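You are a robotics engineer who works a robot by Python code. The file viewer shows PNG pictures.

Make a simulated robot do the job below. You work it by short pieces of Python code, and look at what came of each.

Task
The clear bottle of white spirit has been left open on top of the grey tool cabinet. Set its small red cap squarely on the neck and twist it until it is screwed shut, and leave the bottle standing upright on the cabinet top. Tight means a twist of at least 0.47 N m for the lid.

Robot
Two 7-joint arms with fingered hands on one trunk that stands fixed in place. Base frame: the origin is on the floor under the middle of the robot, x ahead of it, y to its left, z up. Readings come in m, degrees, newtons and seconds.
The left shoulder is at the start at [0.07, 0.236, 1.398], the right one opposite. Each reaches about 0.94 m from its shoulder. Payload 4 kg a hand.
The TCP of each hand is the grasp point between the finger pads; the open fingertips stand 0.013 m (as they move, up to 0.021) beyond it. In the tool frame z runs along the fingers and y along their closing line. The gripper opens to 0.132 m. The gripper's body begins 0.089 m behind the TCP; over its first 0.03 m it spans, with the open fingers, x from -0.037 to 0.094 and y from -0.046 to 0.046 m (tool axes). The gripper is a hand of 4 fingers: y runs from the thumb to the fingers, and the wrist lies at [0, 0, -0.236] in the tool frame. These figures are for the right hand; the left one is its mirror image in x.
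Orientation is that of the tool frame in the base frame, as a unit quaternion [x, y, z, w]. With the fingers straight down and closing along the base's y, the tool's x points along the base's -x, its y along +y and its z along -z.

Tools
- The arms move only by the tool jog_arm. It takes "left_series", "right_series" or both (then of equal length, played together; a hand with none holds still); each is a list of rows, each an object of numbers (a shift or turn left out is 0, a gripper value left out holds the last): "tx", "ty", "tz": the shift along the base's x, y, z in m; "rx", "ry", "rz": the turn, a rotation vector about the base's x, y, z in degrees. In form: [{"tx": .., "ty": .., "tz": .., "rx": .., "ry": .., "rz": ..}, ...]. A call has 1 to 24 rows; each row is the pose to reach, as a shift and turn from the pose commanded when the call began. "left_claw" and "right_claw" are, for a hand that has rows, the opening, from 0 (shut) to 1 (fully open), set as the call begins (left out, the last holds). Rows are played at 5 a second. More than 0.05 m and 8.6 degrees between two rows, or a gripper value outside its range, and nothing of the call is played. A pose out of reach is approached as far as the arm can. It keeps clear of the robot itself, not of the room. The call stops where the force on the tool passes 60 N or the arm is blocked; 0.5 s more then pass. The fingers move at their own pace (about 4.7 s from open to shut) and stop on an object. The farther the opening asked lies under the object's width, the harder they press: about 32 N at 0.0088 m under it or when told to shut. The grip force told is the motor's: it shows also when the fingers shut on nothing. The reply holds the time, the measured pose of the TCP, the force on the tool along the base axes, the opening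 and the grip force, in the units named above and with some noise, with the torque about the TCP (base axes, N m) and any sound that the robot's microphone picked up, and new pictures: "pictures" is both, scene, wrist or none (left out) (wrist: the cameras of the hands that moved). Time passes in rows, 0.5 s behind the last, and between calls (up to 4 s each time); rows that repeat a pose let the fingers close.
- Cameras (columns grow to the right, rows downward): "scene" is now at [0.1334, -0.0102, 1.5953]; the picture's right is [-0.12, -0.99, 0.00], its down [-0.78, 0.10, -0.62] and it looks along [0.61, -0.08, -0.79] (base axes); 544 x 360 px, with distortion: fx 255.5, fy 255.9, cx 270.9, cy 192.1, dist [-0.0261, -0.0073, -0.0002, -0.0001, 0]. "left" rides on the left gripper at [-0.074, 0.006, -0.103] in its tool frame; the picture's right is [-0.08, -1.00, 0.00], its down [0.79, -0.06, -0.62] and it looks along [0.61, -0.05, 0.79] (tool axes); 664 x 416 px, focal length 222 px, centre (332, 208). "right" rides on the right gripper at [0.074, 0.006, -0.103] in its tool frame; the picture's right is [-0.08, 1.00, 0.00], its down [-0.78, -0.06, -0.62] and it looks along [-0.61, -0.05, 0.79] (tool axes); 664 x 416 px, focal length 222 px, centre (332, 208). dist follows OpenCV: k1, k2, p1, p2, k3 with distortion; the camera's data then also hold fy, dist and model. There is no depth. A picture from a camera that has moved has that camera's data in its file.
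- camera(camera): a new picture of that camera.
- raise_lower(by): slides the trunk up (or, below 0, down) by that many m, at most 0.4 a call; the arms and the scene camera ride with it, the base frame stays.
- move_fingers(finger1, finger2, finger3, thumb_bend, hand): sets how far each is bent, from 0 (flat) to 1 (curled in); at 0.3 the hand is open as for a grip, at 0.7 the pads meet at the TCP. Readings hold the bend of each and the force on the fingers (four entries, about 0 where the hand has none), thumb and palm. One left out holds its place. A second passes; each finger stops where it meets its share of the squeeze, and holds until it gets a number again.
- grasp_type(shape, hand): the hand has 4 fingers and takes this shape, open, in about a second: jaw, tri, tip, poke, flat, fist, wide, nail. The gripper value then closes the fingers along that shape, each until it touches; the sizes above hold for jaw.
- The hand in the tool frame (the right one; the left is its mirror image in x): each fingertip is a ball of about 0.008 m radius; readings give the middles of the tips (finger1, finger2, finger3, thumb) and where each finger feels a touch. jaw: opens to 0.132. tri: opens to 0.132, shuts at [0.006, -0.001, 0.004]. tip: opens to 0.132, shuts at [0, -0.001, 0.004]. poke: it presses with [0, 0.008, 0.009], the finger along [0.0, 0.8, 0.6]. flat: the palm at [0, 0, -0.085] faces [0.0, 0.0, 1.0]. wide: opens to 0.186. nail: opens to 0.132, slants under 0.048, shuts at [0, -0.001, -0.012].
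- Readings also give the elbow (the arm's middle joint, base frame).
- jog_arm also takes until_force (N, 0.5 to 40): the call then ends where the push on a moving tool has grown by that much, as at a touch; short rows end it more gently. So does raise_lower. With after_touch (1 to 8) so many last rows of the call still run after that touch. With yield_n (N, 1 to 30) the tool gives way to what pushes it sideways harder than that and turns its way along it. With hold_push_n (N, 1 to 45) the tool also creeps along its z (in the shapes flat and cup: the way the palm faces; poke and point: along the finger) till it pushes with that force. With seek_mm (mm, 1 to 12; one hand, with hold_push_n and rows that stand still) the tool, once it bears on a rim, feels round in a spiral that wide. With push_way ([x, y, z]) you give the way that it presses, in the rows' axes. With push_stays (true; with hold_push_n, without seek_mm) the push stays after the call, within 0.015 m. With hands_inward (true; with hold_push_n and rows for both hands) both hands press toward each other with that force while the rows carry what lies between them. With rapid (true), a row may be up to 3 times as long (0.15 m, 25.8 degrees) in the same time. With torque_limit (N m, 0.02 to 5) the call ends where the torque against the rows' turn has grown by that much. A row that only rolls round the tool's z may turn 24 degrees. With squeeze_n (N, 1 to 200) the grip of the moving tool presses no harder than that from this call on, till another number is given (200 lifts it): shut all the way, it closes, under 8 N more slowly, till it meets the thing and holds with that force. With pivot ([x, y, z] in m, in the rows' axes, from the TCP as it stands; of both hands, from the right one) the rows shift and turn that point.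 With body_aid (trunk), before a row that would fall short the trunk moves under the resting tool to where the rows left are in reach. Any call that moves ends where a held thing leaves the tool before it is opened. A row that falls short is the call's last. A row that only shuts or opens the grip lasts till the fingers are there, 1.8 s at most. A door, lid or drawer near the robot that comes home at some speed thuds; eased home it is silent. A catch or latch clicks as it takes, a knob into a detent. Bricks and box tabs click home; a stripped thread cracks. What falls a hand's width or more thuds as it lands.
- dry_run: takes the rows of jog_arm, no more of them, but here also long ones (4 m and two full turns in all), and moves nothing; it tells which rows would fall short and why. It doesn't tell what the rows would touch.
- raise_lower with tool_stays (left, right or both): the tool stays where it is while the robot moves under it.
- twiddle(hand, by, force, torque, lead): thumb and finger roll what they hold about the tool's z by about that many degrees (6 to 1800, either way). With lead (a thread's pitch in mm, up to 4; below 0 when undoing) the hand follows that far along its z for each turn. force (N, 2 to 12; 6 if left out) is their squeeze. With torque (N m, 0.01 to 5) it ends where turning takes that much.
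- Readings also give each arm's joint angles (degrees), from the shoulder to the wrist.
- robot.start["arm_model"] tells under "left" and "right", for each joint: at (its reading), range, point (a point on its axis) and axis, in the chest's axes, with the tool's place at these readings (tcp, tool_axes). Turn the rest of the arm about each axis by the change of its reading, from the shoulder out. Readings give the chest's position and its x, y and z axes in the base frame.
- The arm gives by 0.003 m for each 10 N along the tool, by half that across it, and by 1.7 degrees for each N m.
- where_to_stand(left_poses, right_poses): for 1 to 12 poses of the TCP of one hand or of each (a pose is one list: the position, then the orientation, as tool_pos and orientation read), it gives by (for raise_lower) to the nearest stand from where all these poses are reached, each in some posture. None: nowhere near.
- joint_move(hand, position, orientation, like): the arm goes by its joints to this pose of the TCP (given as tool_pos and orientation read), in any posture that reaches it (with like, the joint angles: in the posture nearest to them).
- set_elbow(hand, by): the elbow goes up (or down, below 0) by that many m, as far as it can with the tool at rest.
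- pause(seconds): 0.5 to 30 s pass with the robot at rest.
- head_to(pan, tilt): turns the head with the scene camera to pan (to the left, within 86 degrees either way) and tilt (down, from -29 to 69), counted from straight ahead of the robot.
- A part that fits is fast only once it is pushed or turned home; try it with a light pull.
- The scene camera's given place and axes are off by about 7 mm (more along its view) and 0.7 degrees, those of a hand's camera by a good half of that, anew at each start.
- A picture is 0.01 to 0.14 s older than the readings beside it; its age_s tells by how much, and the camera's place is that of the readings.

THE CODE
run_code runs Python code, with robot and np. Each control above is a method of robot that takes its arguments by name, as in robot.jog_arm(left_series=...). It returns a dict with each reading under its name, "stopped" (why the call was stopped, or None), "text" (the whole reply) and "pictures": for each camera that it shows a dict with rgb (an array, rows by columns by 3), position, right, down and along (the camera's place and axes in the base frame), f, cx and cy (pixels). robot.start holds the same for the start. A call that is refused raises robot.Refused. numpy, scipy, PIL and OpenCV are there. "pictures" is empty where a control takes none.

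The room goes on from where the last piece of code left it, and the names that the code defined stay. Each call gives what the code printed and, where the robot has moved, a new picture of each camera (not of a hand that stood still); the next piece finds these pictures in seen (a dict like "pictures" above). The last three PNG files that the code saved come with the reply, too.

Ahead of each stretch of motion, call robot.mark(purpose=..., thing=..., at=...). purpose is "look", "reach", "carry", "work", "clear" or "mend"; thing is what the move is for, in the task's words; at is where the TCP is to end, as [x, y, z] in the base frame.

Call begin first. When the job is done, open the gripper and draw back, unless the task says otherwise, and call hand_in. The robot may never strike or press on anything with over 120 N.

Request:
begin()

```text
The code runs in /workdir/runs/start0.
time: 0.0
left_tool_pos: [0.3232, 0.0955, 1.3862]
left_orientation: [0.0, 1.0, 0.0, -0.001]
left_force: [0.6, 0.2, -0.2]
left_wrist_torque: [0.03, -0.01, 0.01]
left_grip_width: 0.1318
left_finger_force: 0.0
left_shape: jaw
left_bend: [0.3, 0.3, 0.3, 0.3]
left_finger forces: [0.0, 0.0, 0.0, 0.1, 0.1, 0.2]
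left_fingertips: [[-0.0223, 0.0738, 0.005], [-0.0001, 0.0734, 0.0046], [0.0225, 0.0744, 0.0048], [-0.0003, -0.0766, 0.0039]]
left_joint angles: [157.1, 30.0, -103.4, 125.6, -70.4, 58.9, -80.7]
left_elbow: [0.2007, 0.3824, 1.6861]
right_tool_pos: [0.3751, -0.1663, 1.302]
right_orientation: [0.0, 1.0, 0.0, -0.001]
right_force: [0.4, 0.8, 0.9]
right_wrist_torque: [-0.02, 0.01, 0.01]
right_grip_width: 0.1319
right_finger_force: 0.0
right_shape: jaw
right_bend: [0.3, 0.3, 0.3, 0.3]
right_finger forces: [0.0, 0.1, 0.1, 0.0, 0.1, 0.0]
right_fingertips: [[0.0235, 0.0748, 0.0046], [-0.0002, 0.0739, 0.0051], [-0.0224, 0.0738, 0.0047], [0.0001, -0.0744, 0.0037]]
right_joint angles: [-20.1, 146.5, 51.6, 131.0, -57.9, 45.8, 91.2]
right_elbow: [0.194, -0.4076, 1.6755]
trunk travel left (down, up): [-0.877, 0.063]
chest position: [0.0033, 0.0002, 1.3968]
chest axes: [[1.0, -0.0002, -0.0023], [0.0002, 1.0, 0.0002], [0.0023, -0.0002, 1.0]]
head pan, tilt: [-7.1, 51.8]
at 0 s; pictures: scene, right, left
```

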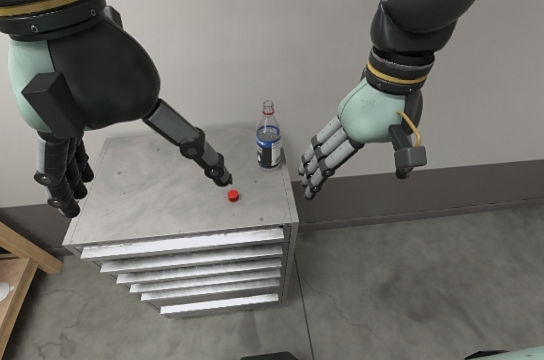

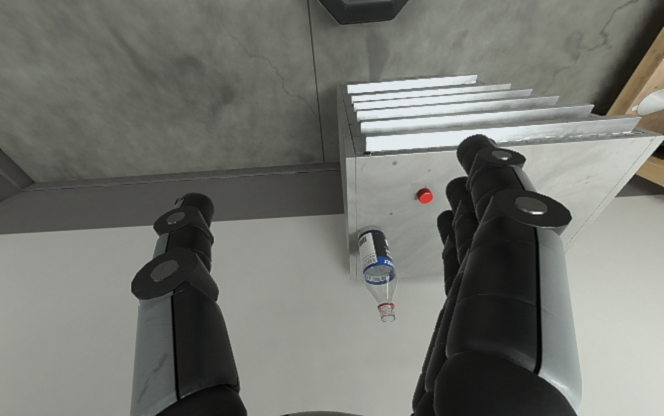

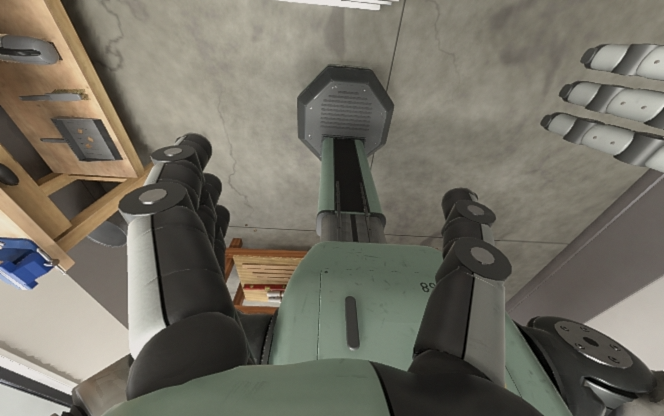

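```python
from PIL import Image
import cv2, json
s=robot.start
print(s.keys())
for k,p in s['pictures'].items():
    print(k,{a:b for a,b in p.items() if a!='rgb'})
print(json.dumps(s['arm_model'],default=str))
def crop(rgb,x0,y0,x1,y1,sc,name):
    im=Image.fromarray(rgb[y0:y1,x0:x1]).resize(((x1-x0)*sc,(y1-y0)*sc),Image.BICUBIC); im.save(name)
crop(s['pictures']['scene']['rgb'],200,85,320,235,7,'a.png')
crop(s['pictures']['right']['rgb'],330,160,470,335,6,'b.png')
```

```text
dict_keys(['stopped', 'text', 'time', 'left_tool_pos', 'left_orientation', 'left_force', 'left_wrist_torque', 'left_grip_width', 'left_finger_force', 'left_shape', 'left_bend', 'left_finger forces', 'left_fingertips', 'left_joint angles', 'left_elbow', 'right_tool_pos', 'right_orientation', 'right_force', 'right_wrist_torque', 'right_grip_width', 'right_finger_force', 'right_shape', 'right_bend', 'right_finger forces', 'right_fingertips', 'right_joint angles', 'right_elbow', 'trunk travel left (down, up)', 'chest position', 'chest axes', 'head pan, tilt', 'pictures', 'arm_model'])
scene {'position': array([ 0.1334, -0.0102,  1.5953]), 'right': array([-1.234e-01, -9.924e-01,  1.000e-04]), 'down': array([-0.7815,  0.0971, -0.6163]), 'along': array([ 0.6116, -0.0761, -0.7875]), 'f': 255.5, 'cx': 270.9, 'cy': 192.1, 'fy': 255.9, 'dist': array([-0.0261, -0.0073, -0.0002, -0.0001,  0.    ]), 'model': 'radial', 'age_s': 0.043}
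right {'position': array([ 0.3001, -0.1598,  1.4069]), 'right': array([ 0.0787,  0.9969, -0.    ]), 'down': array([ 0.7852, -0.062 ,  0.616 ]), 'along': array([ 0.6141, -0.0485, -0.7877]), 'f': 222.5, 'cx': 332.0, 'cy': 208.0, 'age_s': 0.031}
left {'position': array([0.396 , 0.1004, 1.4904]), 'right': array([ 7.70e-02, -9.97e-01, -4.00e-04]), 'down': array([-0.7843, -0.0608,  0.6174]), 'along': array([-0.6156, -0.0473, -0.7866]), 'f': 222.5, 'cx': 332.0, 'cy': 208.0, 'age_s': 0.048}
{"left": {"at": [157.07, 30.02, -103.44, 125.59, -70.4, 58.86, -80.73], "range": [[-66.0, 170.0], [-23.0, 147.0], [-147.0, 147.0], [2.0, 144.0], [-84.0, 84.0], [-115.0, 115.0], [-172.0, 172.0]], "point": [[0.0668, 0.1625, 0.0004], [0.0668, 0.2358, 0.0004], [0.1018, 0.2879, 0.0836], [0.196, 0.3832, 0.2889], [0.249, 0.1071, 0.2674], [0.3154, 0.0963, 0.227], [0.3156, 0.0963, 0.172]], "axis": [[0.0, -1.0, 0.0002], [-0.9218, 0.0001, 0.3875], [-0.3356, -0.5004, -0.7981], [0.8515, 0.2012, -0.4842], [-0.5073, 0.0832, -0.8577], [0.1611, 0.9869, 0.0004], [-0.0035, 0.0002, 1.0]], "slides": [false, false, false, false, false, false, false], "tcp": [0.3163, 0.0962, -0.0093], "tool_axes": [[-1.0, 0.0, -0.0035], [0.0, 1.0, -0.0002], [0.0035, -0.0002, -1.0]]}, "right": {"at": [-20.12, 146.52, 51.6, 131.04, -57.93, 45.76, 91.16], "range": [[-66.0, 170.0], [-23.0, 147.0], [-147.0, 147.0], [2.0, 144.0], [-84.0, 84.0], [-115.0, 115.0], [-172.0, 172.0]], "point": [[0.0668, -0.162, 0.0005], [0.0668, -0.2352, 0.0005], [0.0965, -0.2927, 0.0822], [0.1888, -0.4063, 0.2789], [0.3128, -0.1663, 0.1981], [0.3692, -0.1651, 0.1436], [0.3693, -0.1651, 0.0886]], "axis": [[0.0, -1.0, 0.0002], [-0.9397, 0.0001, 0.3419], [0.2852, -0.5515, 0.7839], [-0.6193, 0.5182, 0.5898], [0.6954, 0.0133, 0.7185], [-0.02, 0.9998, 0.0008], [0.003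, 0.0009, -1.0]], "slides": [false, false, false, false, false, false, false], "tcp": [0.3699, -0.1649, -0.0928], "tool_axes": [[-1.0, 0.0003, -0.003], [0.0003, 1.0, 0.0009], [0.003, 0.0009, -1.0]]}}
at 0 s; pictures: a.png, b.png
```

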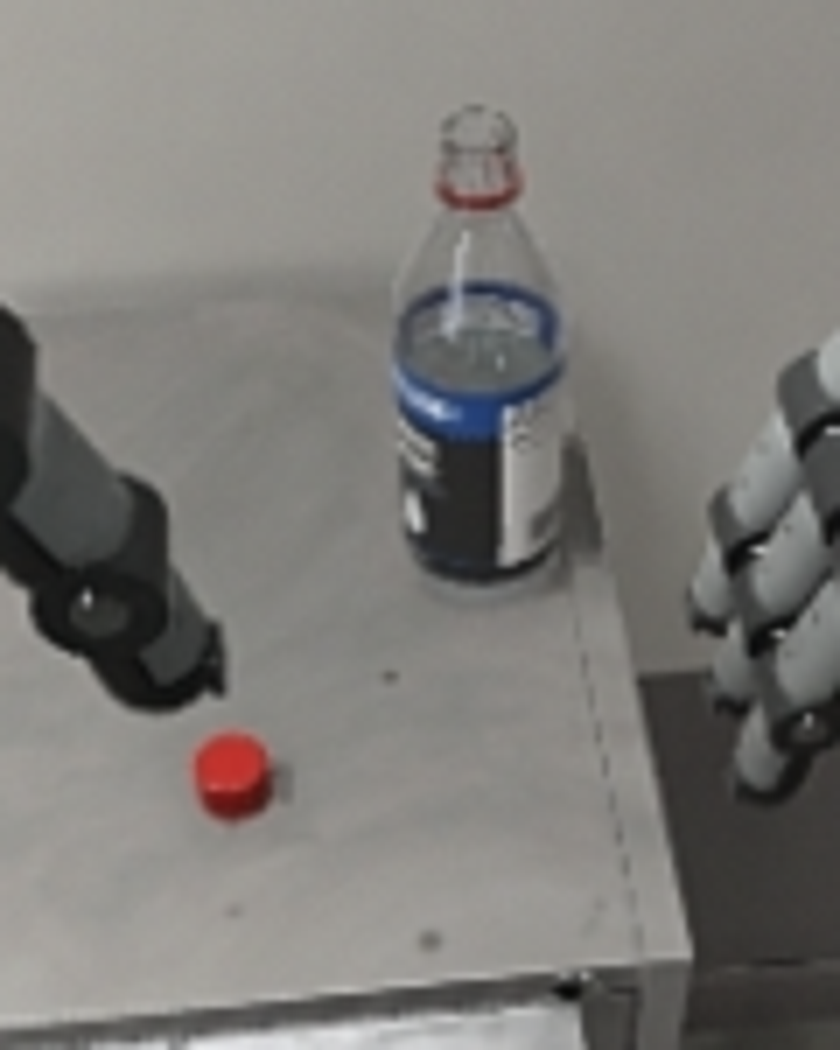

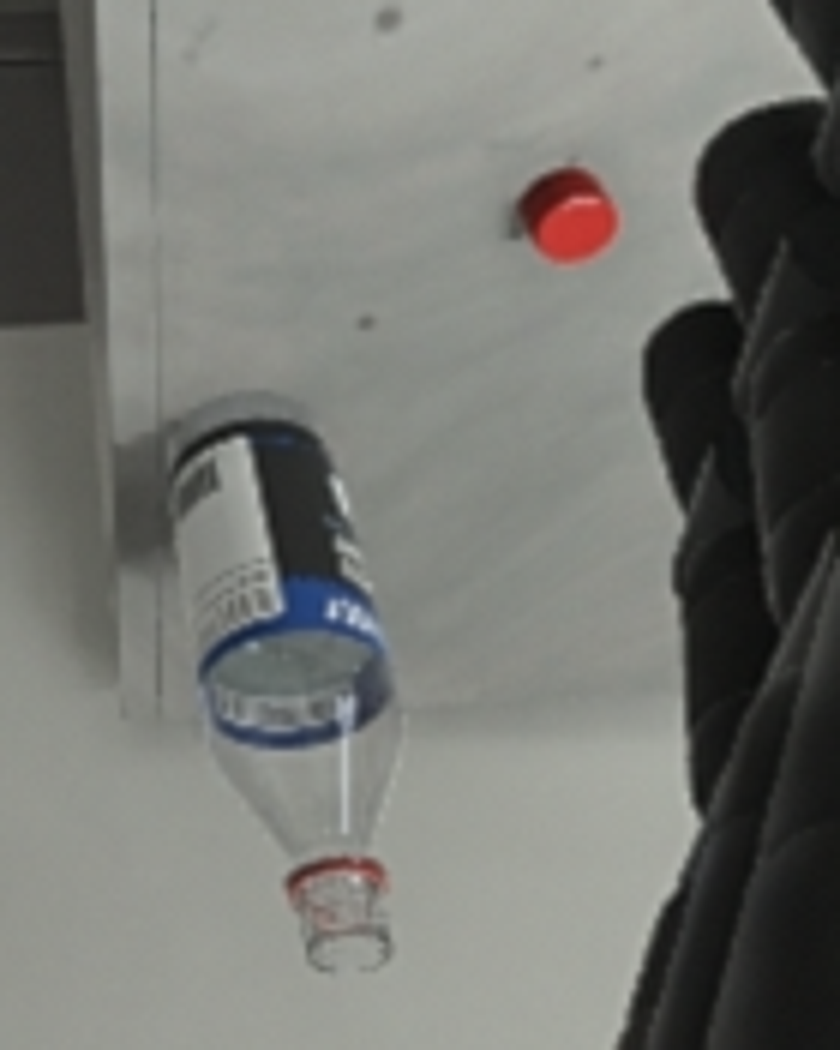

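```python
from scipy.spatial.transform import Rotation as R
np.set_printoptions(precision=4,suppress=True)
def ray(p,u,v):
    if 'dist' in p:
        K=np.array([[p['f'],0,p['cx']],[0,p['fy'],p['cy']],[0,0,1.]])
        x,y=cv2.undistortPoints(np.array([[[u,v]]],float),K,np.array(p['dist']))[0,0]
    else:
        x,y=(u-p['cx'])/p['f'],(v-p['cy'])/p['f']
    d=np.array(p['along'])+x*np.array(p['right'])+y*np.array(p['down'])
    return np.array(p['position']),d/np.linalg.norm(d)
def proj(p,P):
    P=np.atleast_2d(P)-p['position']
    c=np.stack([P@p['right'],P@p['down'],P@p['along']],1)
    K=np.array([[p['f'],0,p['cx']],[0,p.get('fy',p['f']),p['cy']],[0,0,1.]])
    return cv2.projectPoints(c,np.zeros(3),np.zeros(3),K,np.array(p.get('dist',np.zeros(5))))[0][:,0]
def tri(*rs):
    A=sum(np.eye(3)-np.outer(d,d) for o,d in rs); b=sum((np.eye(3)-np.outer(d,d))@o for o,d in rs)
    P=np.linalg.solve(A,b); return P,[round(float(np.linalg.norm(np.cross(P-o,d))),4) for o,d in rs]
def onz(r,z):
    o,d=r; return o+d*(z-o[2])/d[2]
S0=s['pictures']['scene'];R0=s['pictures']['right']
sa=lambda x,y: ray(S0,200+x/7-.5,85+y/7-.5)
rb=lambda x,y: ray(R0,330+x/6-.5,160+y/6-.5)
for n,a,b in [('cap top',(232,765),(572,229)),('neck',(479,130),(349,950)),('ring',(479,183),(337,885)),('spot1',(390,677),(366,322)),('spot2',(430,940),(388,19)),('spot3',(234,910),(596,63)),('labeltop',(478,342),(296,686))]:
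    print(n,tri(sa(*a),rb(*b)))
print('corner',tri(sa(692,957),ray(R0,345,155)))
Image.fromarray(S0['rgb']).resize((1632,1080),Image.BICUBIC).save('a.png')
Image.fromarray(R0['rgb']).resize((1660,1040),Image.BICUBIC).save('b.png')
```

```text
cap top (array([0.6461, 0.0499, 0.9451]), [0.0005, 0.0005])
neck (array([ 0.7707, -0.0812,  1.1837]), [0.0003, 0.0003])
ring (array([ 0.7688, -0.0809,  1.161 ]), [0.0009, 0.0009])
spot1 (array([ 0.7084, -0.0272,  0.9239]), [0.0003, 0.0003])
spot2 (array([ 0.5514, -0.0319,  0.9275]), [0.0012, 0.0012])
spot3 (array([0.577 , 0.0529, 0.9285]), [0.0012, 0.0012])
labeltop (array([ 0.7774, -0.0805,  1.0713]), [0.0006, 0.0006])
corner (array([ 0.525 , -0.1453,  0.9288]), [0.0041, 0.0041])
at 0 s; pictures: a.png, b.png
```

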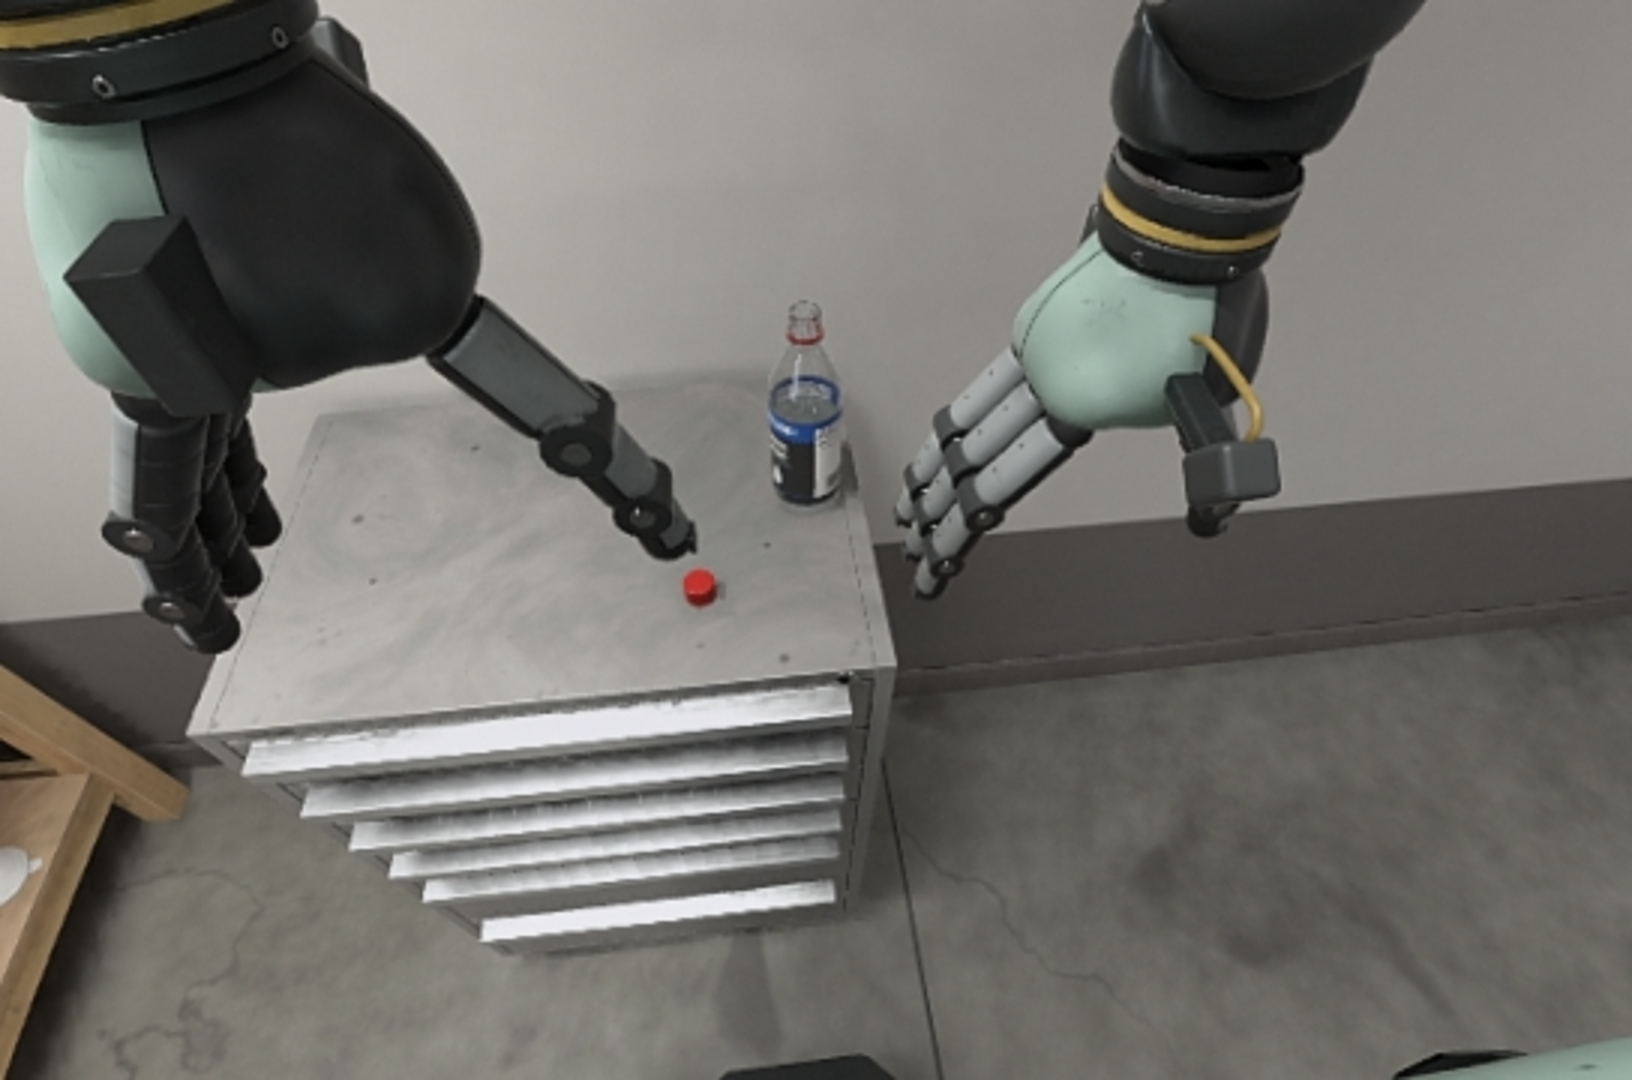

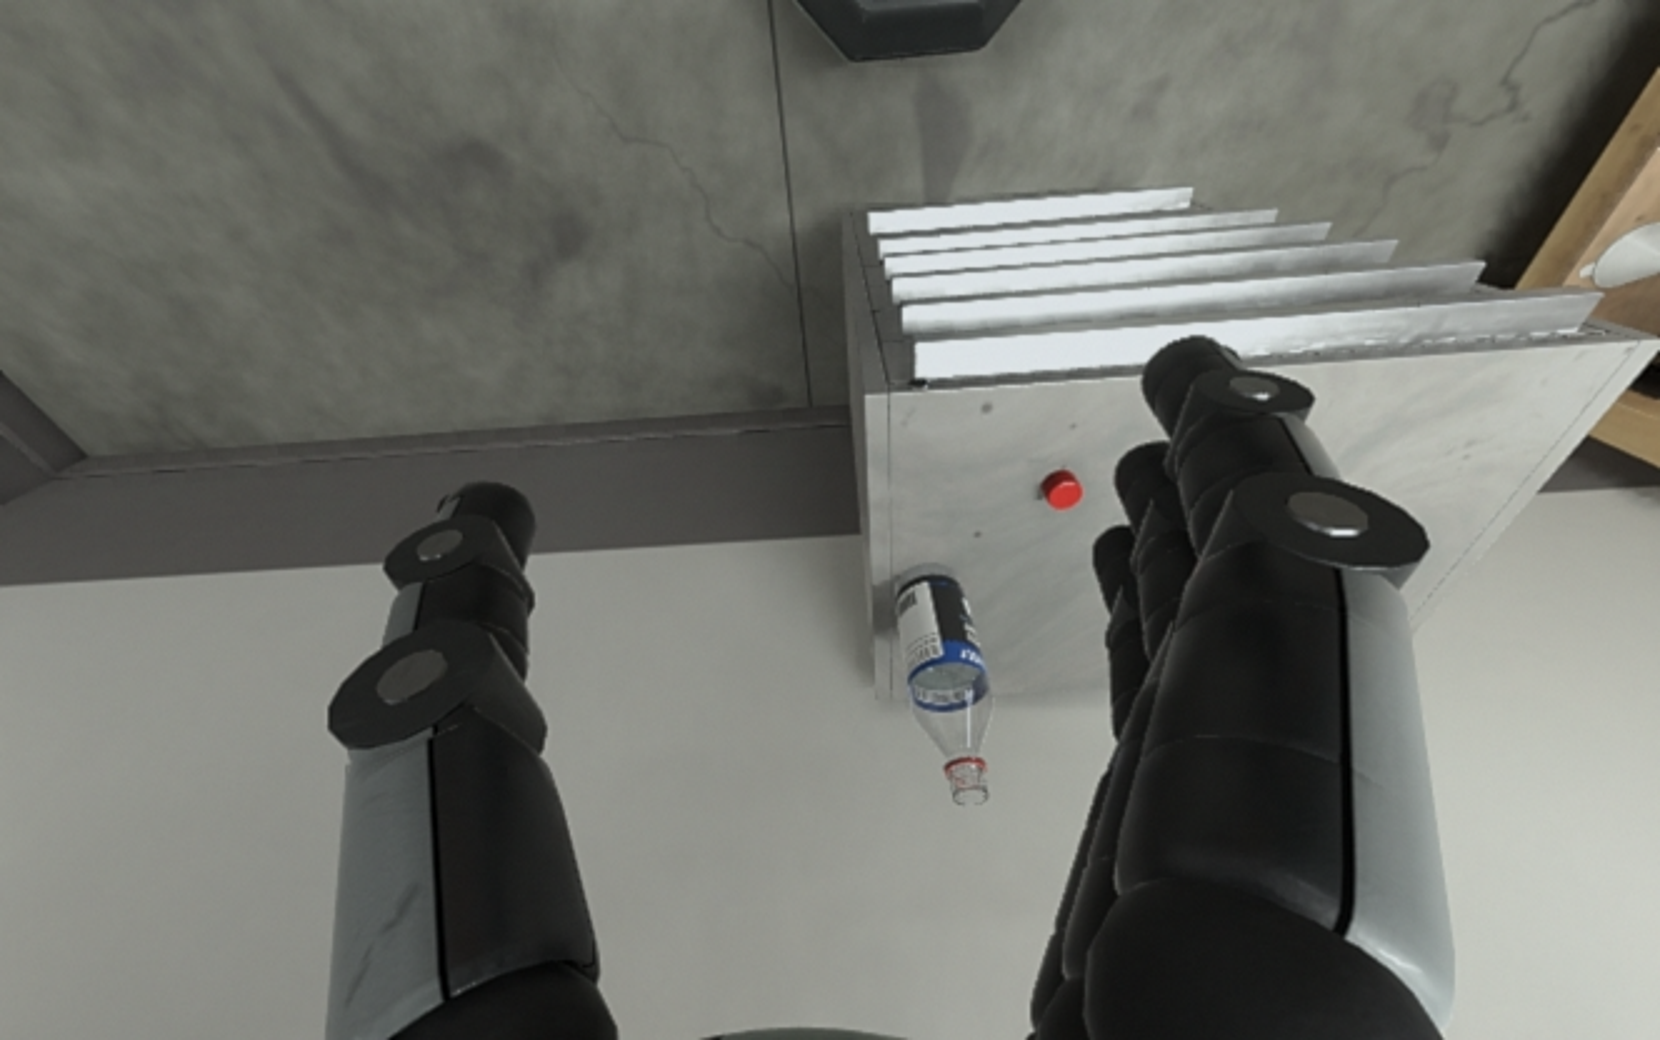

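```python
from scipy.optimize import least_squares
AM=s['arm_model']
def fk(h,q,chest=np.array(s['chest position']),pts=False):
    m=AM[h]; Rm=np.eye(3); t=np.zeros(3); P=[]
    for i in range(7):
        a=np.array(m['axis'][i]);a/=np.linalg.norm(a);p=np.array(m['point'][i])
        P.append(Rm@p+t+chest)
        Ri=R.from_rotvec(a*np.radians(q[i]-m['at'][i])).as_matrix()
        t=t+Rm@(p-Ri@p); Rm=Rm@Ri
    pos=Rm@np.array(m['tcp'])+t+chest; Rt=Rm@np.array(m['tool_axes']).T
    return (pos,Rt,np.array(P)) if pts else (pos,Rt)
def ik(h,pos,Rt,q0,chest=np.array(s['chest position']),w=1e-5):
    rg=np.array(AM[h]['range']); q0=np.clip(q0,rg[:,0]+.01,rg[:,1]-.01)
    def f(q):
        p,r=fk(h,q,chest); return np.r_[p-pos,0.3*R.from_matrix(r@Rt.T).as_rotvec(),w*(q-q0)]
    r=least_squares(f,q0,bounds=(rg[:,0],rg[:,1])); return r.x,np.linalg.norm(r.fun[:6])
def down(yaw): return (R.from_euler('z',yaw,degrees=True)*R.from_quat([0,1,0,0])).as_matrix()
def side(yaw,up=1,pitch=0):
    c,sn=np.cos(np.radians(yaw)),np.sin(np.radians(yaw)); cp,sp=np.cos(np.radians(pitch)),np.sin(np.radians(pitch))
    z=np.array([c*cp,sn*cp,-sp]); x=up*np.array([c*sp,sn*sp,cp]); return np.stack([x,np.cross(z,x),z],1)
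Q=lambda M: list(R.from_matrix(M).as_quat())
for nm,kw in [('L neck in place',dict(left_poses=[[.771,-.081,1.19]+Q(down(0))])),('R neck in place',dict(right_poses=[[.771,-.081,1.19]+Q(down(0))])),
  ('L moved',dict(left_poses=[[.646,.05,.94]+Q(down(180)),[.62,-.02,1.19]+Q(down(180))],right_poses=[[.775,-.081,1.02]+Q(side(30)),[.62,-.02,1.02]+Q(side(40))]))]:
    try: print(nm,robot.where_to_stand(**kw)['text'])
    except Exception as e: print(nm,e)
rng=np.random.default_rng(0)
def sols(h,pos,Rt,dz=0,n=12):
    rg=np.array(AM[h]['range']); ch=np.array(s['chest position'])+[0,0,dz]
    for i in range(n):
        q0=np.array(AM[h]['at']) if i==0 else rng.uniform(rg[:,0],rg[:,1])
        q,e=ik(h,np.array(pos),Rt,q0,ch)
        if e<2e-3 or i==0: print('  ',i,q.round(0),round(e,4),fk(h,q,ch,True)[2][3].round(2))
for up in (1,-1):
    print('right',up); sols('right',[.775,-.081,1.03],side(30,up),-0.1)
print('left cap'); sols('left',[.646,.05,.94],down(120),-0.1)
print('left neck'); sols('left',[.62,-.02,1.19],down(120),-0.1)
```

```text
L neck in place by: None
R neck in place by: None
L moved by: -0.1
right 1
   0 [ 22.  10. -13.  83. -21.  -7. 108.] 0.0 [ 0.23 -0.29  0.99]
   7 [  87.   26. -143.   78.   51.  -27. -172.] 0.0 [ 0.39 -0.37  1.26]
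   8 [  87.   26. -143.   78.   51.  -27. -172.] 0.0 [ 0.39 -0.37  1.26]
   9 [  87.   26. -143.   78.   51.  -27. -172.] 0.0 [ 0.39 -0.37  1.26]
right -1
   0 [-66. 147.  24. 102.  34. -27.  19.] 0.1112 [ 0.35 -0.41  1.39]
   1 [  65.   37. -102.   81.   33.  -12.  -16.] 0.0 [ 0.34 -0.42  1.17]
   2 [ 34.  29. -47.  84.   4.  -4. -47.] 0.0 [ 0.26 -0.39  1.05]
   7 [ 23.  13. -18.  83. -17.  -6. -68.] 0.0 [ 0.23 -0.31  1.  ]
   8 [  88.   25. -146.   78.   52.  -29.   10.] 0.0 [ 0.39 -0.36  1.26]
   9 [ 34.  30. -48.  84.   4.  -4. -46.] 0.0 [ 0.26 -0.39  1.05]
left cap
   0 [  98.    0. -122.   55.  -67.   25.   -3.] 0.0 [0.42 0.21 1.33]
   3 [ 108.   -5. -146.   64.  -41.   39.   18.] 0.0 [0.4  0.19 1.38]
   6 [  91.    1. -106.   48.  -79.   11.  -12.] 0.0 [0.42 0.21 1.3 ]
   8 [ 88.   2. -97.  45. -84.   3. -17.] 0.0 [0.42 0.21 1.28]
   9 [ 105.   -3. -137.   61.  -53.   35.    9.] 0.0 [0.41 0.2  1.36]
   10 [  43.  -17.    1.   66.  -33. -114. -108.] 0.0 [0.32 0.14 1.08]
left neck
   0 [ 125.  -15. -132.   47.  -78.   59.   -6.] 0.0 [0.35 0.13 1.47]
   5 [ 126.  -14. -133.   49.  -76.   60.   -3.] 0.0 [0.35 0.13 1.47]
   9 [ 123.  -15. -130.   43.  -84.   57.  -11.] 0.0 [0.36 0.12 1.46]
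   10 [ 135.  -14. -147.   64.  -38.   67.   27.] 0.0 [0.32 0.14 1.51]
at 0 s; pictures: scene
```

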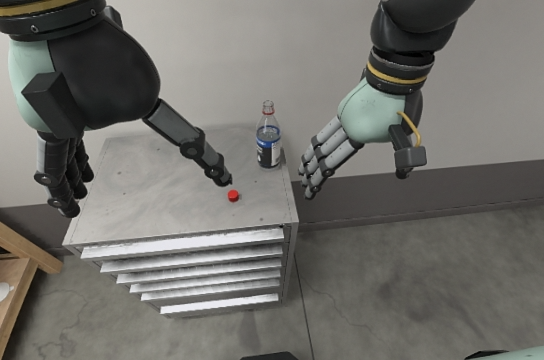

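```python
CH=np.array(s['chest position'])
def best(h,pos,Rt,q0,dz):
    rg=np.array(AM[h]['range']); ch=CH+[0,0,dz]
    def f(q):
        p,r=fk(h,q,ch); m=np.minimum(q-rg[:,0],rg[:,1]-q)[:6]
        return np.r_[p-pos,0.3*R.from_matrix(r@Rt.T).as_rotvec(),0.02/(m+2)]
    r=least_squares(f,np.array(q0,float),bounds=(rg[:,0],rg[:,1])); return r.x.round(0),round(np.linalg.norm(r.fun[:6]),4)
for dz in (0,-.05,-.1):
    print(dz)
    for P in ([.646,.05,.945],[.61,.04,1.19],[.61,.04,1.24],[.61,.08,1.19]):
        print('  L',P,best('left',P,down(150),[120,0,-135,60,-60,50,10],dz))
    for P,y in (([.79,-.072,1.02],30),([.79,-.072,1.02],20),([.62,.05,1.02],40)):
        print('  R',P,best('right',P,side(y),[30,20,-30,83,-5,-5,120],dz))
dz=-.08;ch=CH+[0,0,dz]
q0=np.array(AM['right']['at'])
for qq in ([0,30,-25,105,0,0,120],[10,45,-40,110,0,0,140]):
    q1,e=ik('right',np.array([.62,-.17,1.04]),side(30),np.array(qq,float),ch); print(q1,e)
    for a in np.linspace(0,1,11):
        p,r,P=fk('right',q0+(q1-q0)*a,ch,True); print(round(a,1),p.round(3),r[:,2].round(2),P[3].round(2))
```

```text
0
  L [0.646, 0.05, 0.945] (array([  87.,   -3., -124.,   44.,  -63.,   21.,   23.]), np.float64(0.0))
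  L [0.61, 0.04, 1.19] (array([ 121.,    2., -128.,   73.,  -64.,   40.,   40.]), np.float64(0.0))
  L [0.61, 0.04, 1.24] (array([ 126.,    0., -130.,   71.,  -65.,   47.,   38.]), np.float64(0.0))
  L [0.61, 0.08, 1.19] (array([ 122.,    7., -128.,   77.,  -65.,   38.,   37.]), np.float64(0.0))
  R [0.79, -0.072, 1.02] (array([ 34.,  20., -53.,  61.,  11.,  12., 132.]), np.float64(0.0))
  R [0.79, -0.072, 1.02] (array([ 33.,  18., -55.,  63.,  22.,   2., 130.]), np.float64(0.0))
  R [0.62, 0.05, 1.02] (array([ 20.,  25., -60.,  89.,  16.,   2., 122.]), np.float64(0.0))
-0.05
  L [0.646, 0.05, 0.945] (array([  94.,   -1., -125.,   52.,  -64.,   24.,   27.]), np.float64(0.0))
  L [0.61, 0.04, 1.19] (array([ 126.,    0., -130.,   71.,  -65.,   47.,   38.]), np.float64(0.0))
  L [0.61, 0.04, 1.24] (array([ 131.,   -2., -133.,   67.,  -67.,   54.,   34.]), np.float64(0.0))
  L [0.61, 0.08, 1.19] (array([ 127.,    6., -130.,   75.,  -66.,   45.,   35.]), np.float64(0.0))
  R [0.79, -0.072, 1.02] (array([ 36.,  25., -54.,  71.,  10.,   5., 134.]), np.float64(0.0))
  R [0.79, -0.072, 1.02] (array([ 34.,  22., -56.,  73.,  21.,  -6., 131.]), np.float64(0.0))
  R [0.62, 0.05, 1.02] (array([ 22.,  28., -59.,  98.,  14.,  -5., 123.]), np.float64(0.0))
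-0.1
  L [0.646, 0.05, 0.945] (array([ 100.,   -0., -126.,   57.,  -64.,   28.,   30.]), np.float64(0.0))
  L [0.61, 0.04, 1.19] (array([ 131.,   -2., -133.,   67.,  -67.,   54.,   34.]), np.float64(0.0))
  L [0.61, 0.04, 1.24] (array([ 135.,   -7., -137.,   60.,  -70.,   64.,   28.]), np.float64(0.0002))
  L [0.61, 0.08, 1.19] (array([ 132.,    3., -133.,   71.,  -68.,   52.,   32.]), np.float64(0.0))
  R [0.79, -0.072, 1.02] (array([ 38.,  29., -54.,  78.,   8.,  -2., 137.]), np.float64(0.0))
  R [0.79, -0.072, 1.02] (array([ 37.,  26., -56.,  81.,  19., -13., 133.]), np.float64(0.0))
  R [0.62, 0.05, 1.02] (array([ 26.,  30., -59., 105.,  13., -12., 125.]), np.float64(0.0))
[ -1.7325  39.1329 -19.0304 112.1981  -4.0142  -2.603  126.2609] 5.313967502927259e-07
0.0 [ 0.373 -0.165  1.224] [ 0.  0. -1.] [ 0.19 -0.41  1.6 ]
0.1 [ 0.411 -0.176  1.231] [ 0.08  0.22 -0.97] [ 0.17 -0.46  1.56]
0.2 [ 0.448 -0.192  1.235] [ 0.18  0.41 -0.89] [ 0.15 -0.51  1.52]
0.3 [ 0.483 -0.213  1.234] [ 0.29  0.57 -0.77] [ 0.14 -0.55  1.46]
0.4 [ 0.514 -0.235  1.226] [ 0.41  0.67 -0.62] [ 0.12 -0.57  1.4 ]
0.5 [ 0.542 -0.255  1.209] [ 0.52  0.71 -0.47] [ 0.1  -0.58  1.34]
0.6 [ 0.565 -0.268  1.183] [ 0.62  0.71 -0.32] [ 0.09 -0.58  1.27]
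0.7 [ 0.585 -0.269  1.149] [ 0.71  0.68 -0.19] [ 0.09 -0.56  1.2 ]
0.8 [ 0.601 -0.255  1.11 ] [ 0.78  0.62 -0.09] [ 0.09 -0.54  1.14]
0.9 [ 0.613 -0.222  1.072] [ 0.83  0.56 -0.03] [ 0.09 -0.5   1.09]
1.0 [ 0.62 -0.17  1.04] [0.87 0.5  0.  ] [ 0.09 -0.45  1.04]
[  5.801   49.7236 -34.9072 112.1175   9.9092  -2.8915 133.2737] 4.444855113561917e-07
0.0 [ 0.373 -0.165  1.224] [ 0.  0. -1.] [ 0.19 -0.41  1.6 ]
0.1 [ 0.412 -0.176  1.229] [ 0.08  0.21 -0.97] [ 0.17 -0.46  1.57]
0.2 [ 0.45  -0.193  1.232] [ 0.18  0.41 -0.9 ] [ 0.15 -0.5   1.53]
0.3 [ 0.486 -0.213  1.231] [ 0.3   0.56 -0.78] [ 0.13 -0.54  1.48]
0.4 [ 0.518 -0.234  1.224] [ 0.42  0.66 -0.63] [ 0.12 -0.56  1.43]
0.5 [ 0.547 -0.253  1.209] [ 0.53  0.71 -0.47] [ 0.11 -0.58  1.37]
0.6 [ 0.571 -0.266  1.184] [ 0.63  0.71 -0.32] [ 0.1  -0.58  1.31]
0.7 [ 0.591 -0.267  1.152] [ 0.71  0.67 -0.19] [ 0.1  -0.57  1.24]
0.8 [ 0.606 -0.252  1.114] [ 0.78  0.62 -0.09] [ 0.1  -0.56  1.18]
0.9 [ 0.616 -0.22   1.075] [ 0.83  0.55 -0.03] [ 0.11 -0.53  1.13]
1.0 [ 0.62 -0.17  1.04] [ 0.87  0.5  -0.  ] [ 0.12 -0.49  1.08]
at 0 s; pictures: none, as the robot has not moved
```

```python
print(robot.where_to_stand(left_poses=[[.646,.05,.945]+Q(down(150)),[.61,.05,1.19]+Q(down(250)),[.61,.05,1.24]+Q(down(250))],right_poses=[[.79,-.072,1.02]+Q(side(25)),[.62,.05,1.02]+Q(side(40))])['text'])
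print(robot.where_to_stand(left_poses=[[.646,.05,.945]+Q(down(150))])['text'])
def row(dp,rv): return dict(tx=float(dp[0]),ty=float(dp[1]),tz=float(dp[2]),rx=float(rv[0]),ry=float(rv[1]),rz=float(rv[2]))
p0=np.array(s['left_tool_pos'])
rows=[row(np.array([.646,.05,1.05])-p0,[0,0,150]),row(np.array([.646,.05,.94])-p0,[0,0,150]),row(np.array([.60,.15,1.25])-p0,[0,0,250]),row(np.array([.61,.05,1.24])-p0,[0,0,260]),row(np.array([.61,.05,1.19])-p0,[0,0,260]),row(np.array([.61,.05,1.19])-p0,[0,0,110]),row(np.array([.61,.05,1.19])-p0,[0,0,-40])]
print(robot.dry_run(left_series=rows)['text'])
```

```text
by: -0.1
by: -0.2
every row is in reach
left fingertips at the last pose, as now bent (base frame): [[0.673, 0.092, 1.186], [0.656, 0.107, 1.186], [0.638, 0.122, 1.186], [0.559, -0.008, 1.187]]
at 0 s; pictures: scene
```

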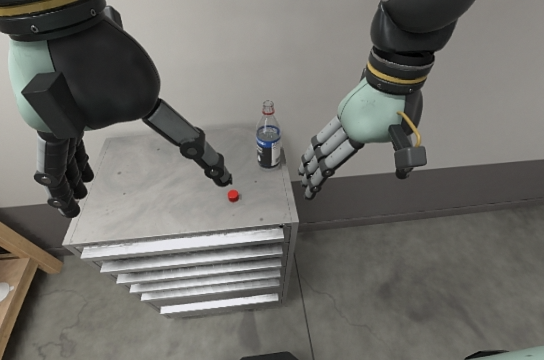

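```python
def pose(r,h): return np.array(r[h+'_tool_pos']),R.from_quat(r[h+'_orientation']).as_matrix()
p,M=pose(s,'right')
for n,u,v,x in [('pip',1327,513,.034),('dip',1253,388,.033),('tip',1190,380,.023),('tpip',410,675,.011),('tdip',438,545,.010),('ttip',492,522,0)]:
    o,d=ray(R0,u/2.5-.5,v/2.5-.5); o=M.T@(o-p); d=M.T@d; print(n,o+d*(x-o[0])/d[0])
for n,P,ws,wr in [('bottle',[.775,-.081,1.071],(562-396)/7,(392-201)/6),('cap',[.646,.05,.945],(270-194)/7,(619-524)/6),('neck',[.771,-.081,1.184],(517-441)/7,(393-306)/6)]:
    print(n,ws/255.5*((P-S0['position'])@S0['along']),wr/222.5*((P-R0['position'])@R0['along']))
for u,v in [(895,665),(187,737),(320,415)]: print(onz(ray(S0,u/3-.5,v/3-.5),.927))
for u,v in [(866,395),(875,698),(1655,340)]: print(onz(ray(R0,u/2.5-.5,v/2.5-.5),.927))
```

```text
pip [ 0.034   0.0579 -0.0561]
dip [ 0.033   0.069  -0.0239]
tip [0.023  0.0747 0.0006]
tpip [ 0.011  -0.0617 -0.0536]
tdip [ 0.01   -0.0766 -0.0212]
ttip [ 0.     -0.0803 -0.0008]
bottle 0.07524312582611128 0.07903289851685395
cap 0.034888873603578424 0.04028288344569289
neck 0.030563294403131117 0.030038540179775284
[ 0.5307 -0.1425  0.927 ]
[0.5328 0.5544 0.927 ]
[1.011  0.5527 0.927 ]
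[ 0.5282 -0.1454  0.927 ]
[ 1.0052 -0.1515  0.927 ]
[0.5306 0.5432 0.927 ]
at 0 s; pictures: none, as the robot has not moved
```

```python
def show(r,hs=('left','right')):
    print('t',r['time'],'stopped',r['stopped'])
    for l in r['text'].split('\n'):
        if l.startswith(('left_','right_')) and not l.startswith(hs): continue
        if l.startswith(('chest axes','head pan','time','trunk travel')): continue
        print(l)
PRE=[.647,-.140,1.025]
robot.mark(purpose='reach',thing='bottle of white spirit',at=PRE)
r=robot.raise_lower(by=-0.06)
q1,e=ik('right',np.array(PRE),side(25),np.array([10,40,-45,105,10,0,130.]),np.array(r['chest position'])); print(q1,e)
r=robot.joint_move(hand='right',position=PRE,orientation=Q(side(25)),like=[float(a) for a in q1]); show(r)
```

```text
[ 10.2382  40.2703 -41.4918 104.667   15.7461  -5.5618 126.6517] 2.7652759232990366e-07
t 6.5 stopped None
left_tool_pos: [0.3228, 0.0948, 1.3267]
left_orientation: [0.0, 1.0, 0.0, -0.001]
left_force: [0.6, -0.6, 1.0]
left_wrist_torque: [-0.02, -0.01, -0.02]
left_grip_width: 0.1318
left_finger_force: 0.0
left_shape: jaw
left_bend: [0.3, 0.3, 0.3, 0.3]
left_finger forces: [0.1, 0.1, 0.0, 0.0, 0.0, 0.0]
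left_fingertips: [[-0.0223, 0.0738, 0.005], [-0.0001, 0.0734, 0.0046], [0.0225, 0.0744, 0.0048], [-0.0003, -0.0766, 0.0039]]
left_joint angles: [157.0, 30.0, -103.4, 125.5, -70.5, 58.9, -80.8]
left_elbow: [0.2026, 0.3846, 1.6259]
right_tool_pos: [0.648, -0.1399, 1.0257]
right_orientation: [0.691, 0.152, 0.69, -0.154]
right_force: [0.3, -0.1, 0.4]
right_wrist_torque: [-0.02, 0.01, 0.01]
right_grip_width: 0.1319
right_finger_force: 0.1
right_shape: jaw
right_bend: [0.3, 0.3, 0.3, 0.3]
right_finger forces: [0.0, 0.1, 0.0, 0.1, 0.1, 0.0]
right_fingertips: [[0.0235, 0.0748, 0.0046], [-0.0002, 0.0739, 0.0051], [-0.0224, 0.0738, 0.0047], [0.0001, -0.0744, 0.0037]]
right_joint angles: [8.5, 39.3, -38.8, 105.6, 14.0, -5.7, 125.5]
right_elbow: [0.136, -0.4392, 1.0655]
chest position: [0.0045, -0.0019, 1.3365]
at 7 s; pictures: scene, right, left
```

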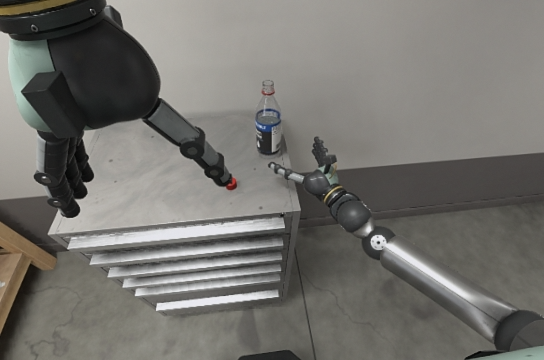

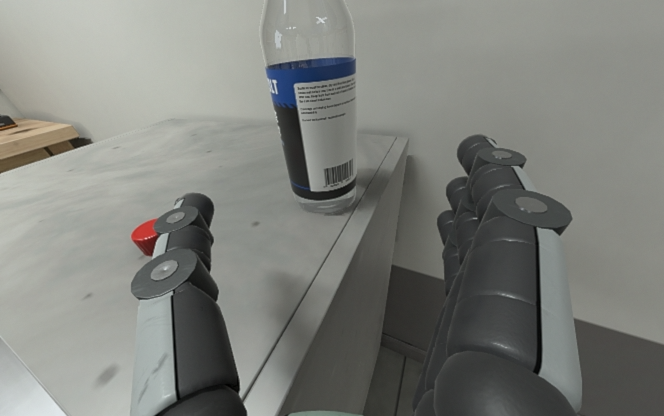

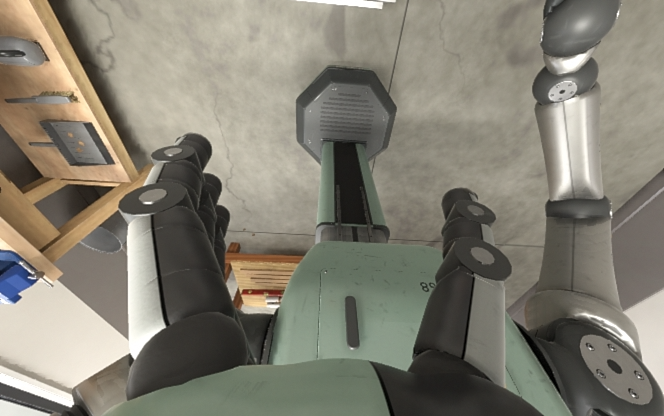

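```python
S1=seen['scene'];R1=seen['right']
def circ(c,rad,n=48):
    a=np.linspace(0,2*np.pi,n); return np.array(c)+rad*np.stack([np.cos(a),np.sin(a),0*a],1)
def over(p,curves,box,sc,name):
    x0,y0,x1,y1=box
    im=np.array(Image.fromarray(p['rgb'][y0:y1,x0:x1]).resize(((x1-x0)*sc,(y1-y0)*sc),Image.BICUBIC))
    for c in curves:
        for u,v in proj(p,c): cv2.circle(im,(int(round((u+.5-x0)*sc)),int(round((v+.5-y0)*sc))),1,(0,255,0),-1)
    Image.fromarray(im).save(name)
B=[.774,-.081]
cs=[circ(B+[z],.0385) for z in (.927,1.071)]+[circ(B+[1.184],.0145),circ([.646,.05,.945],.0175),circ([.646,.05,.927],.0175)]
over(R1,cs,(110,0,430,280),4,'a.png'); over(S1,cs,(210,70,330,200),7,'b.png')
print(tri(ray(R1,255.5,223.5),sa(390,677),rb(366,322)))
```

```text
(array([ 0.6817, -0.0302,  0.9501]), [0.0069, 0.0051, 0.0057])
at 7 s; pictures: a.png, b.png
```

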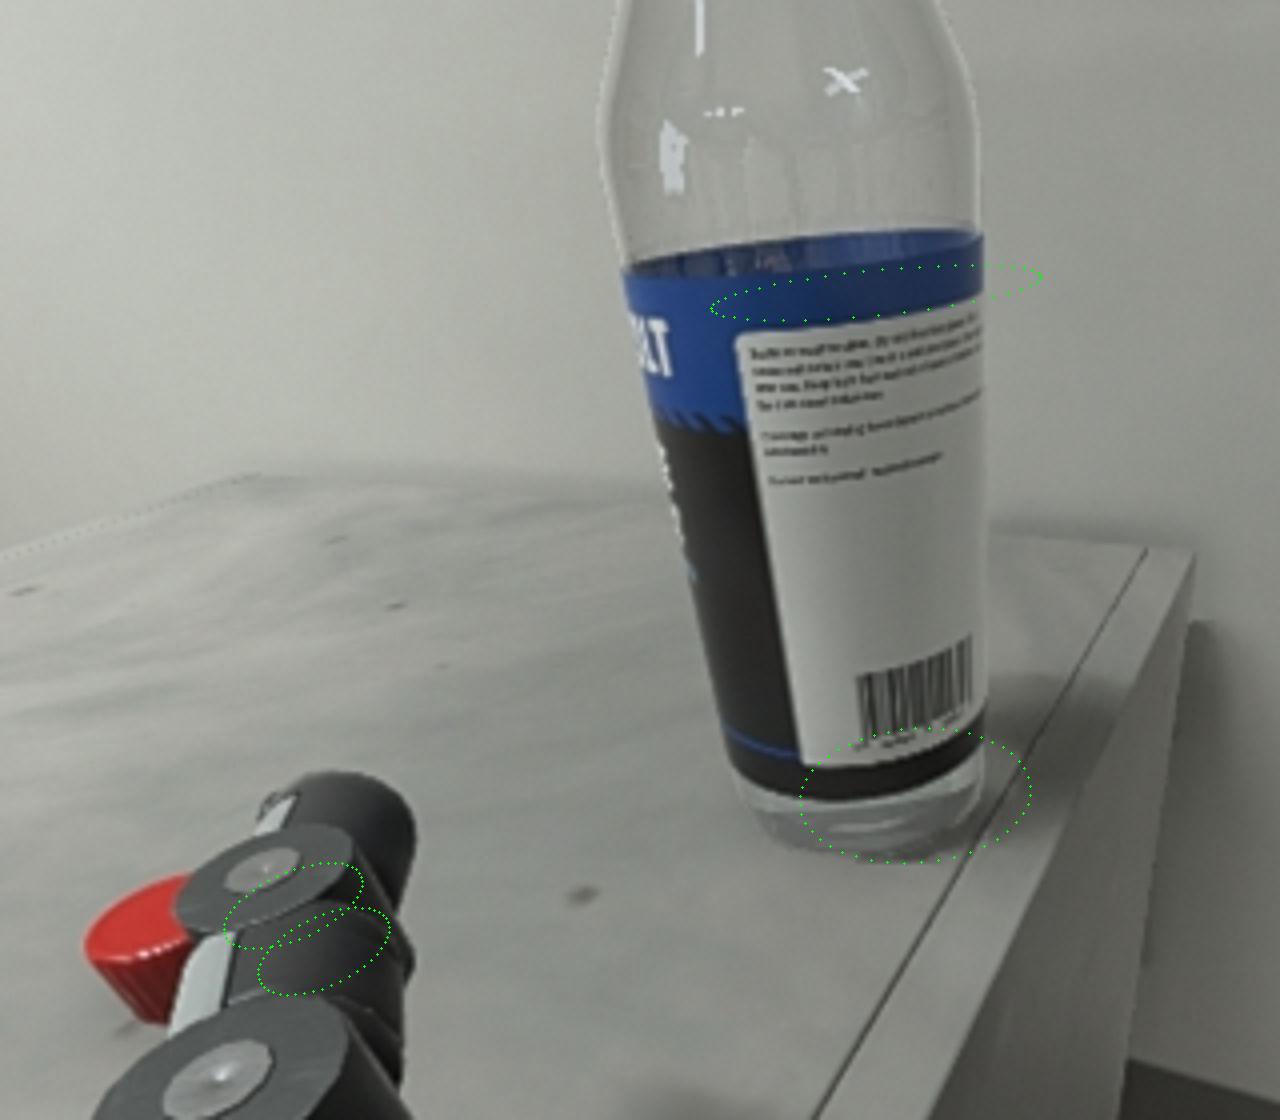

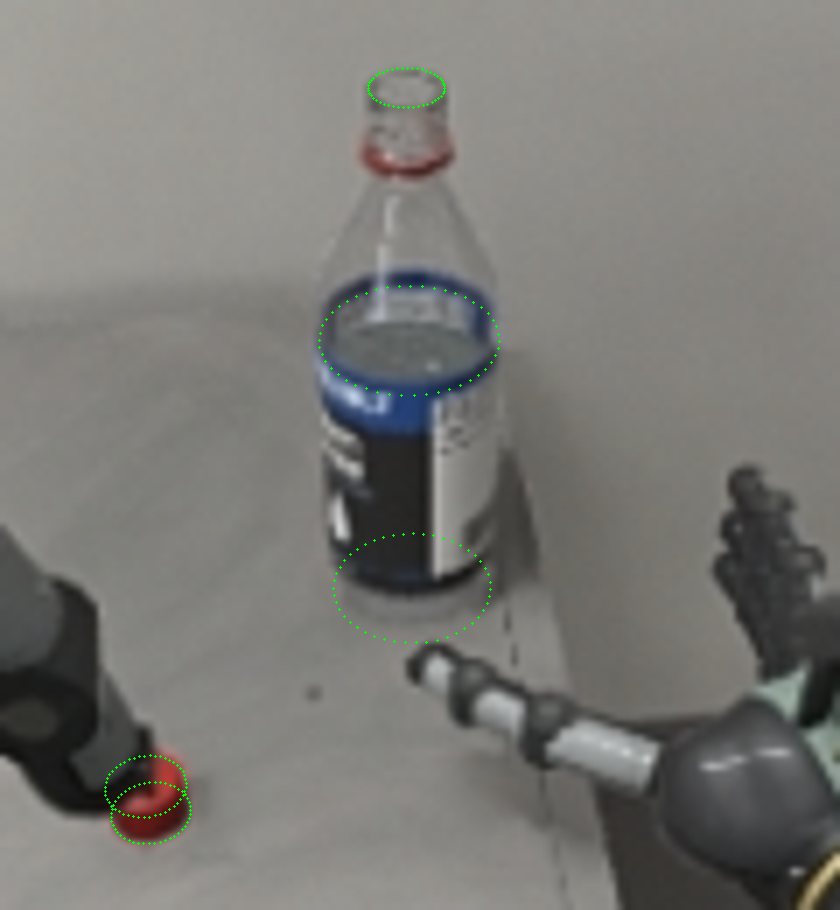

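```python
def adj(p,e):
    Mx=np.stack([p['right'],p['down'],p['along']],1); u,_,vt=np.linalg.svd(Mx); Mx=u@vt
    M2=Mx@R.from_rotvec(e[3:]).as_matrix(); q=dict(p); q['position']=np.array(p['position'])+Mx@e[:3]
    q['right'],q['down'],q['along']=M2.T; return q
PIC={'S0':S0,'R0':R0,'S1':S1,'R1':R1}
c_=lambda k,x0,y0,sc: (lambda x,y:(k,x0+x/sc-.5,y0+y/sc-.5))
a0=c_('S0',200,85,7);b0=c_('R0',330,160,6);a1=c_('S1',210,70,7);b1=c_('R1',110,0,4);A0=c_('S0',0,0,3);B0=c_('R0',0,0,2.5)
OBS={'spot1':[a0(390,677),b0(366,322),a1(313,692),b1(583,895)],
'spot2':[a0(430,940),b0(388,19),('R1',106.5,375)],
'spot3':[a0(234,910),b0(596,63)],
'fr':[b0(122,717),b1(1193,553)],
'fl':[A0(320,415),b1(243,474)],
'nr':[a0(692,957),B0(866,395),('S1',300.5,209.5)],
'label':[a0(478,338),b0(296,690),a1(408,325),b1(803,253)],
'neck':[a0(479,130),b0(349,950),a1(407,90)],
'cap':[a0(232,765),b0(572,229),b1(160,920)]}
ONTOP={'spot1','spot2','spot3','fr','fl','nr'}
CI={'S':0,'R':1,'L':2}
def BA(OBS,extra=None,verbose=True):
    names=list(OBS); X0=np.r_[np.zeros(18),.94,np.concatenate([tri(*[ray(PIC[k],u,v) for k,u,v in OBS[n]])[0] for n in names])]
    sig=np.r_[.005,.005,.008,[np.radians(.5)]*3,[.003,.003,.004]+[np.radians(.3)]*3,[.003,.003,.004]+[np.radians(.3)]*3]
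    def f(X):
        E=X[:18].reshape(3,6); P=dict(zip(names,X[19:].reshape(-1,3))); C={k:adj(p,E[CI[k[0]]]) for k,p in PIC.items()}
        out=[X[:18]/sig]
        for n in names:
            for k,u,v in OBS[n]: out.append((proj(C[k],P[n])[0]-[u,v])/.6)
            if n in ONTOP: out.append([(P[n][2]-X[18])/.0003])
        out.append((P['label']-P['neck'])[:2]/.0005)
        if extra: out+=extra(C,P,X[18])
        return np.concatenate(out)
    r=least_squares(f,X0,loss='soft_l1',x_scale=.01); X=r.x
    sd=np.sqrt(np.diag(np.linalg.inv(r.jac.T@r.jac)))
    E=X[:18].reshape(3,6);P=dict(zip(names,X[19:].reshape(-1,3)))
    if verbose:
        print('cost',r.cost,'top',X[18],sd[18]); print(np.c_[E[:,:3]*1e3,np.degrees(E[:,3:])].round(2))
        for i,n in enumerate(names): print(n,P[n],sd[19+3*i:22+3*i],[(k,(proj(adj(PIC[k],E[CI[k[0]]]),P[n])[0]-[u,v]).round(1).tolist()) for k,u,v in OBS[n]])
    return E,P,X[18]
E,P,ZT=BA(OBS)
B=list(P['label'][:2])
cs=[circ(B+[z],.038) for z in (ZT,P['label'][2])]+[circ(P['neck'],.0145),circ(P['cap'],.017),circ([*P['cap'][:2],ZT],.017)]
over(adj(R1,E[1]),cs,(110,0,430,280),4,'a.png'); over(adj(S1,E[0]),cs,(210,70,350,220),7,'b.png')
```

```text
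cost 3.2690846790036625 top 0.9443040766636515 0.003007023724662342
[[-0.78  2.12  1.52 -0.25  0.04 -0.27]
 [ 0.58 -3.06 -0.16  0.25  0.65 -0.  ]
 [ 0.    0.    0.    0.    0.   -0.  ]]
spot1 [ 0.6842 -0.0257  0.9443] [0.003  0.0016 0.003 ] [('S0', [-0.1, -0.2]), ('R0', [0.0, 0.0]), ('S1', [0.0, 0.2]), ('R1', [-0.0, 0.0])]
spot2 [ 0.5357 -0.0307  0.9443] [0.0026 0.0018 0.003 ] [('S0', [0.1, 0.1]), ('R0', [-0.1, 0.1]), ('R1', [-0.0, -0.0])]
spot3 [0.5606 0.0518 0.9443] [0.0031 0.0021 0.003 ] [('S0', [-0.0, 0.1]), ('R0', [-0.0, 0.0])]
fr [ 0.971  -0.1401  0.9443] [0.005  0.0015 0.003 ] [('R0', [0.3, -0.1]), ('R1', [0.1, -0.0])]
fl [0.9717 0.5331 0.9443] [0.0064 0.006  0.003 ] [('S0', [-0.0, 0.1]), ('R1', [0.0, -0.0])]
nr [ 0.5147 -0.1397  0.9443] [0.0029 0.0016 0.003 ] [('S0', [0.1, -0.1]), ('R0', [-0.1, 0.0]), ('S1', [-0.2, 0.2])]
label [ 0.7551 -0.0773  1.084 ] [0.0034 0.0012 0.0026] [('S0', [0.2, -0.1]), ('R0', [-0.1, 0.0]), ('S1', [0.0, 0.1]), ('R1', [-0.0, 0.0])]
neck [ 0.7551 -0.0774  1.187 ] [0.0034 0.0012 0.0028] [('S0', [-0.2, -0.0]), ('R0', [-0.0, -0.0]), ('S1', [-0.1, -0.0])]
cap [0.6235 0.0475 0.9654] [0.0028 0.0022 0.003 ] [('S0', [0.2, -0.1]), ('R0', [0.2, -0.2]), ('R1', [0.0, -0.0])]
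at 7 s; pictures: a.png, b.png
```

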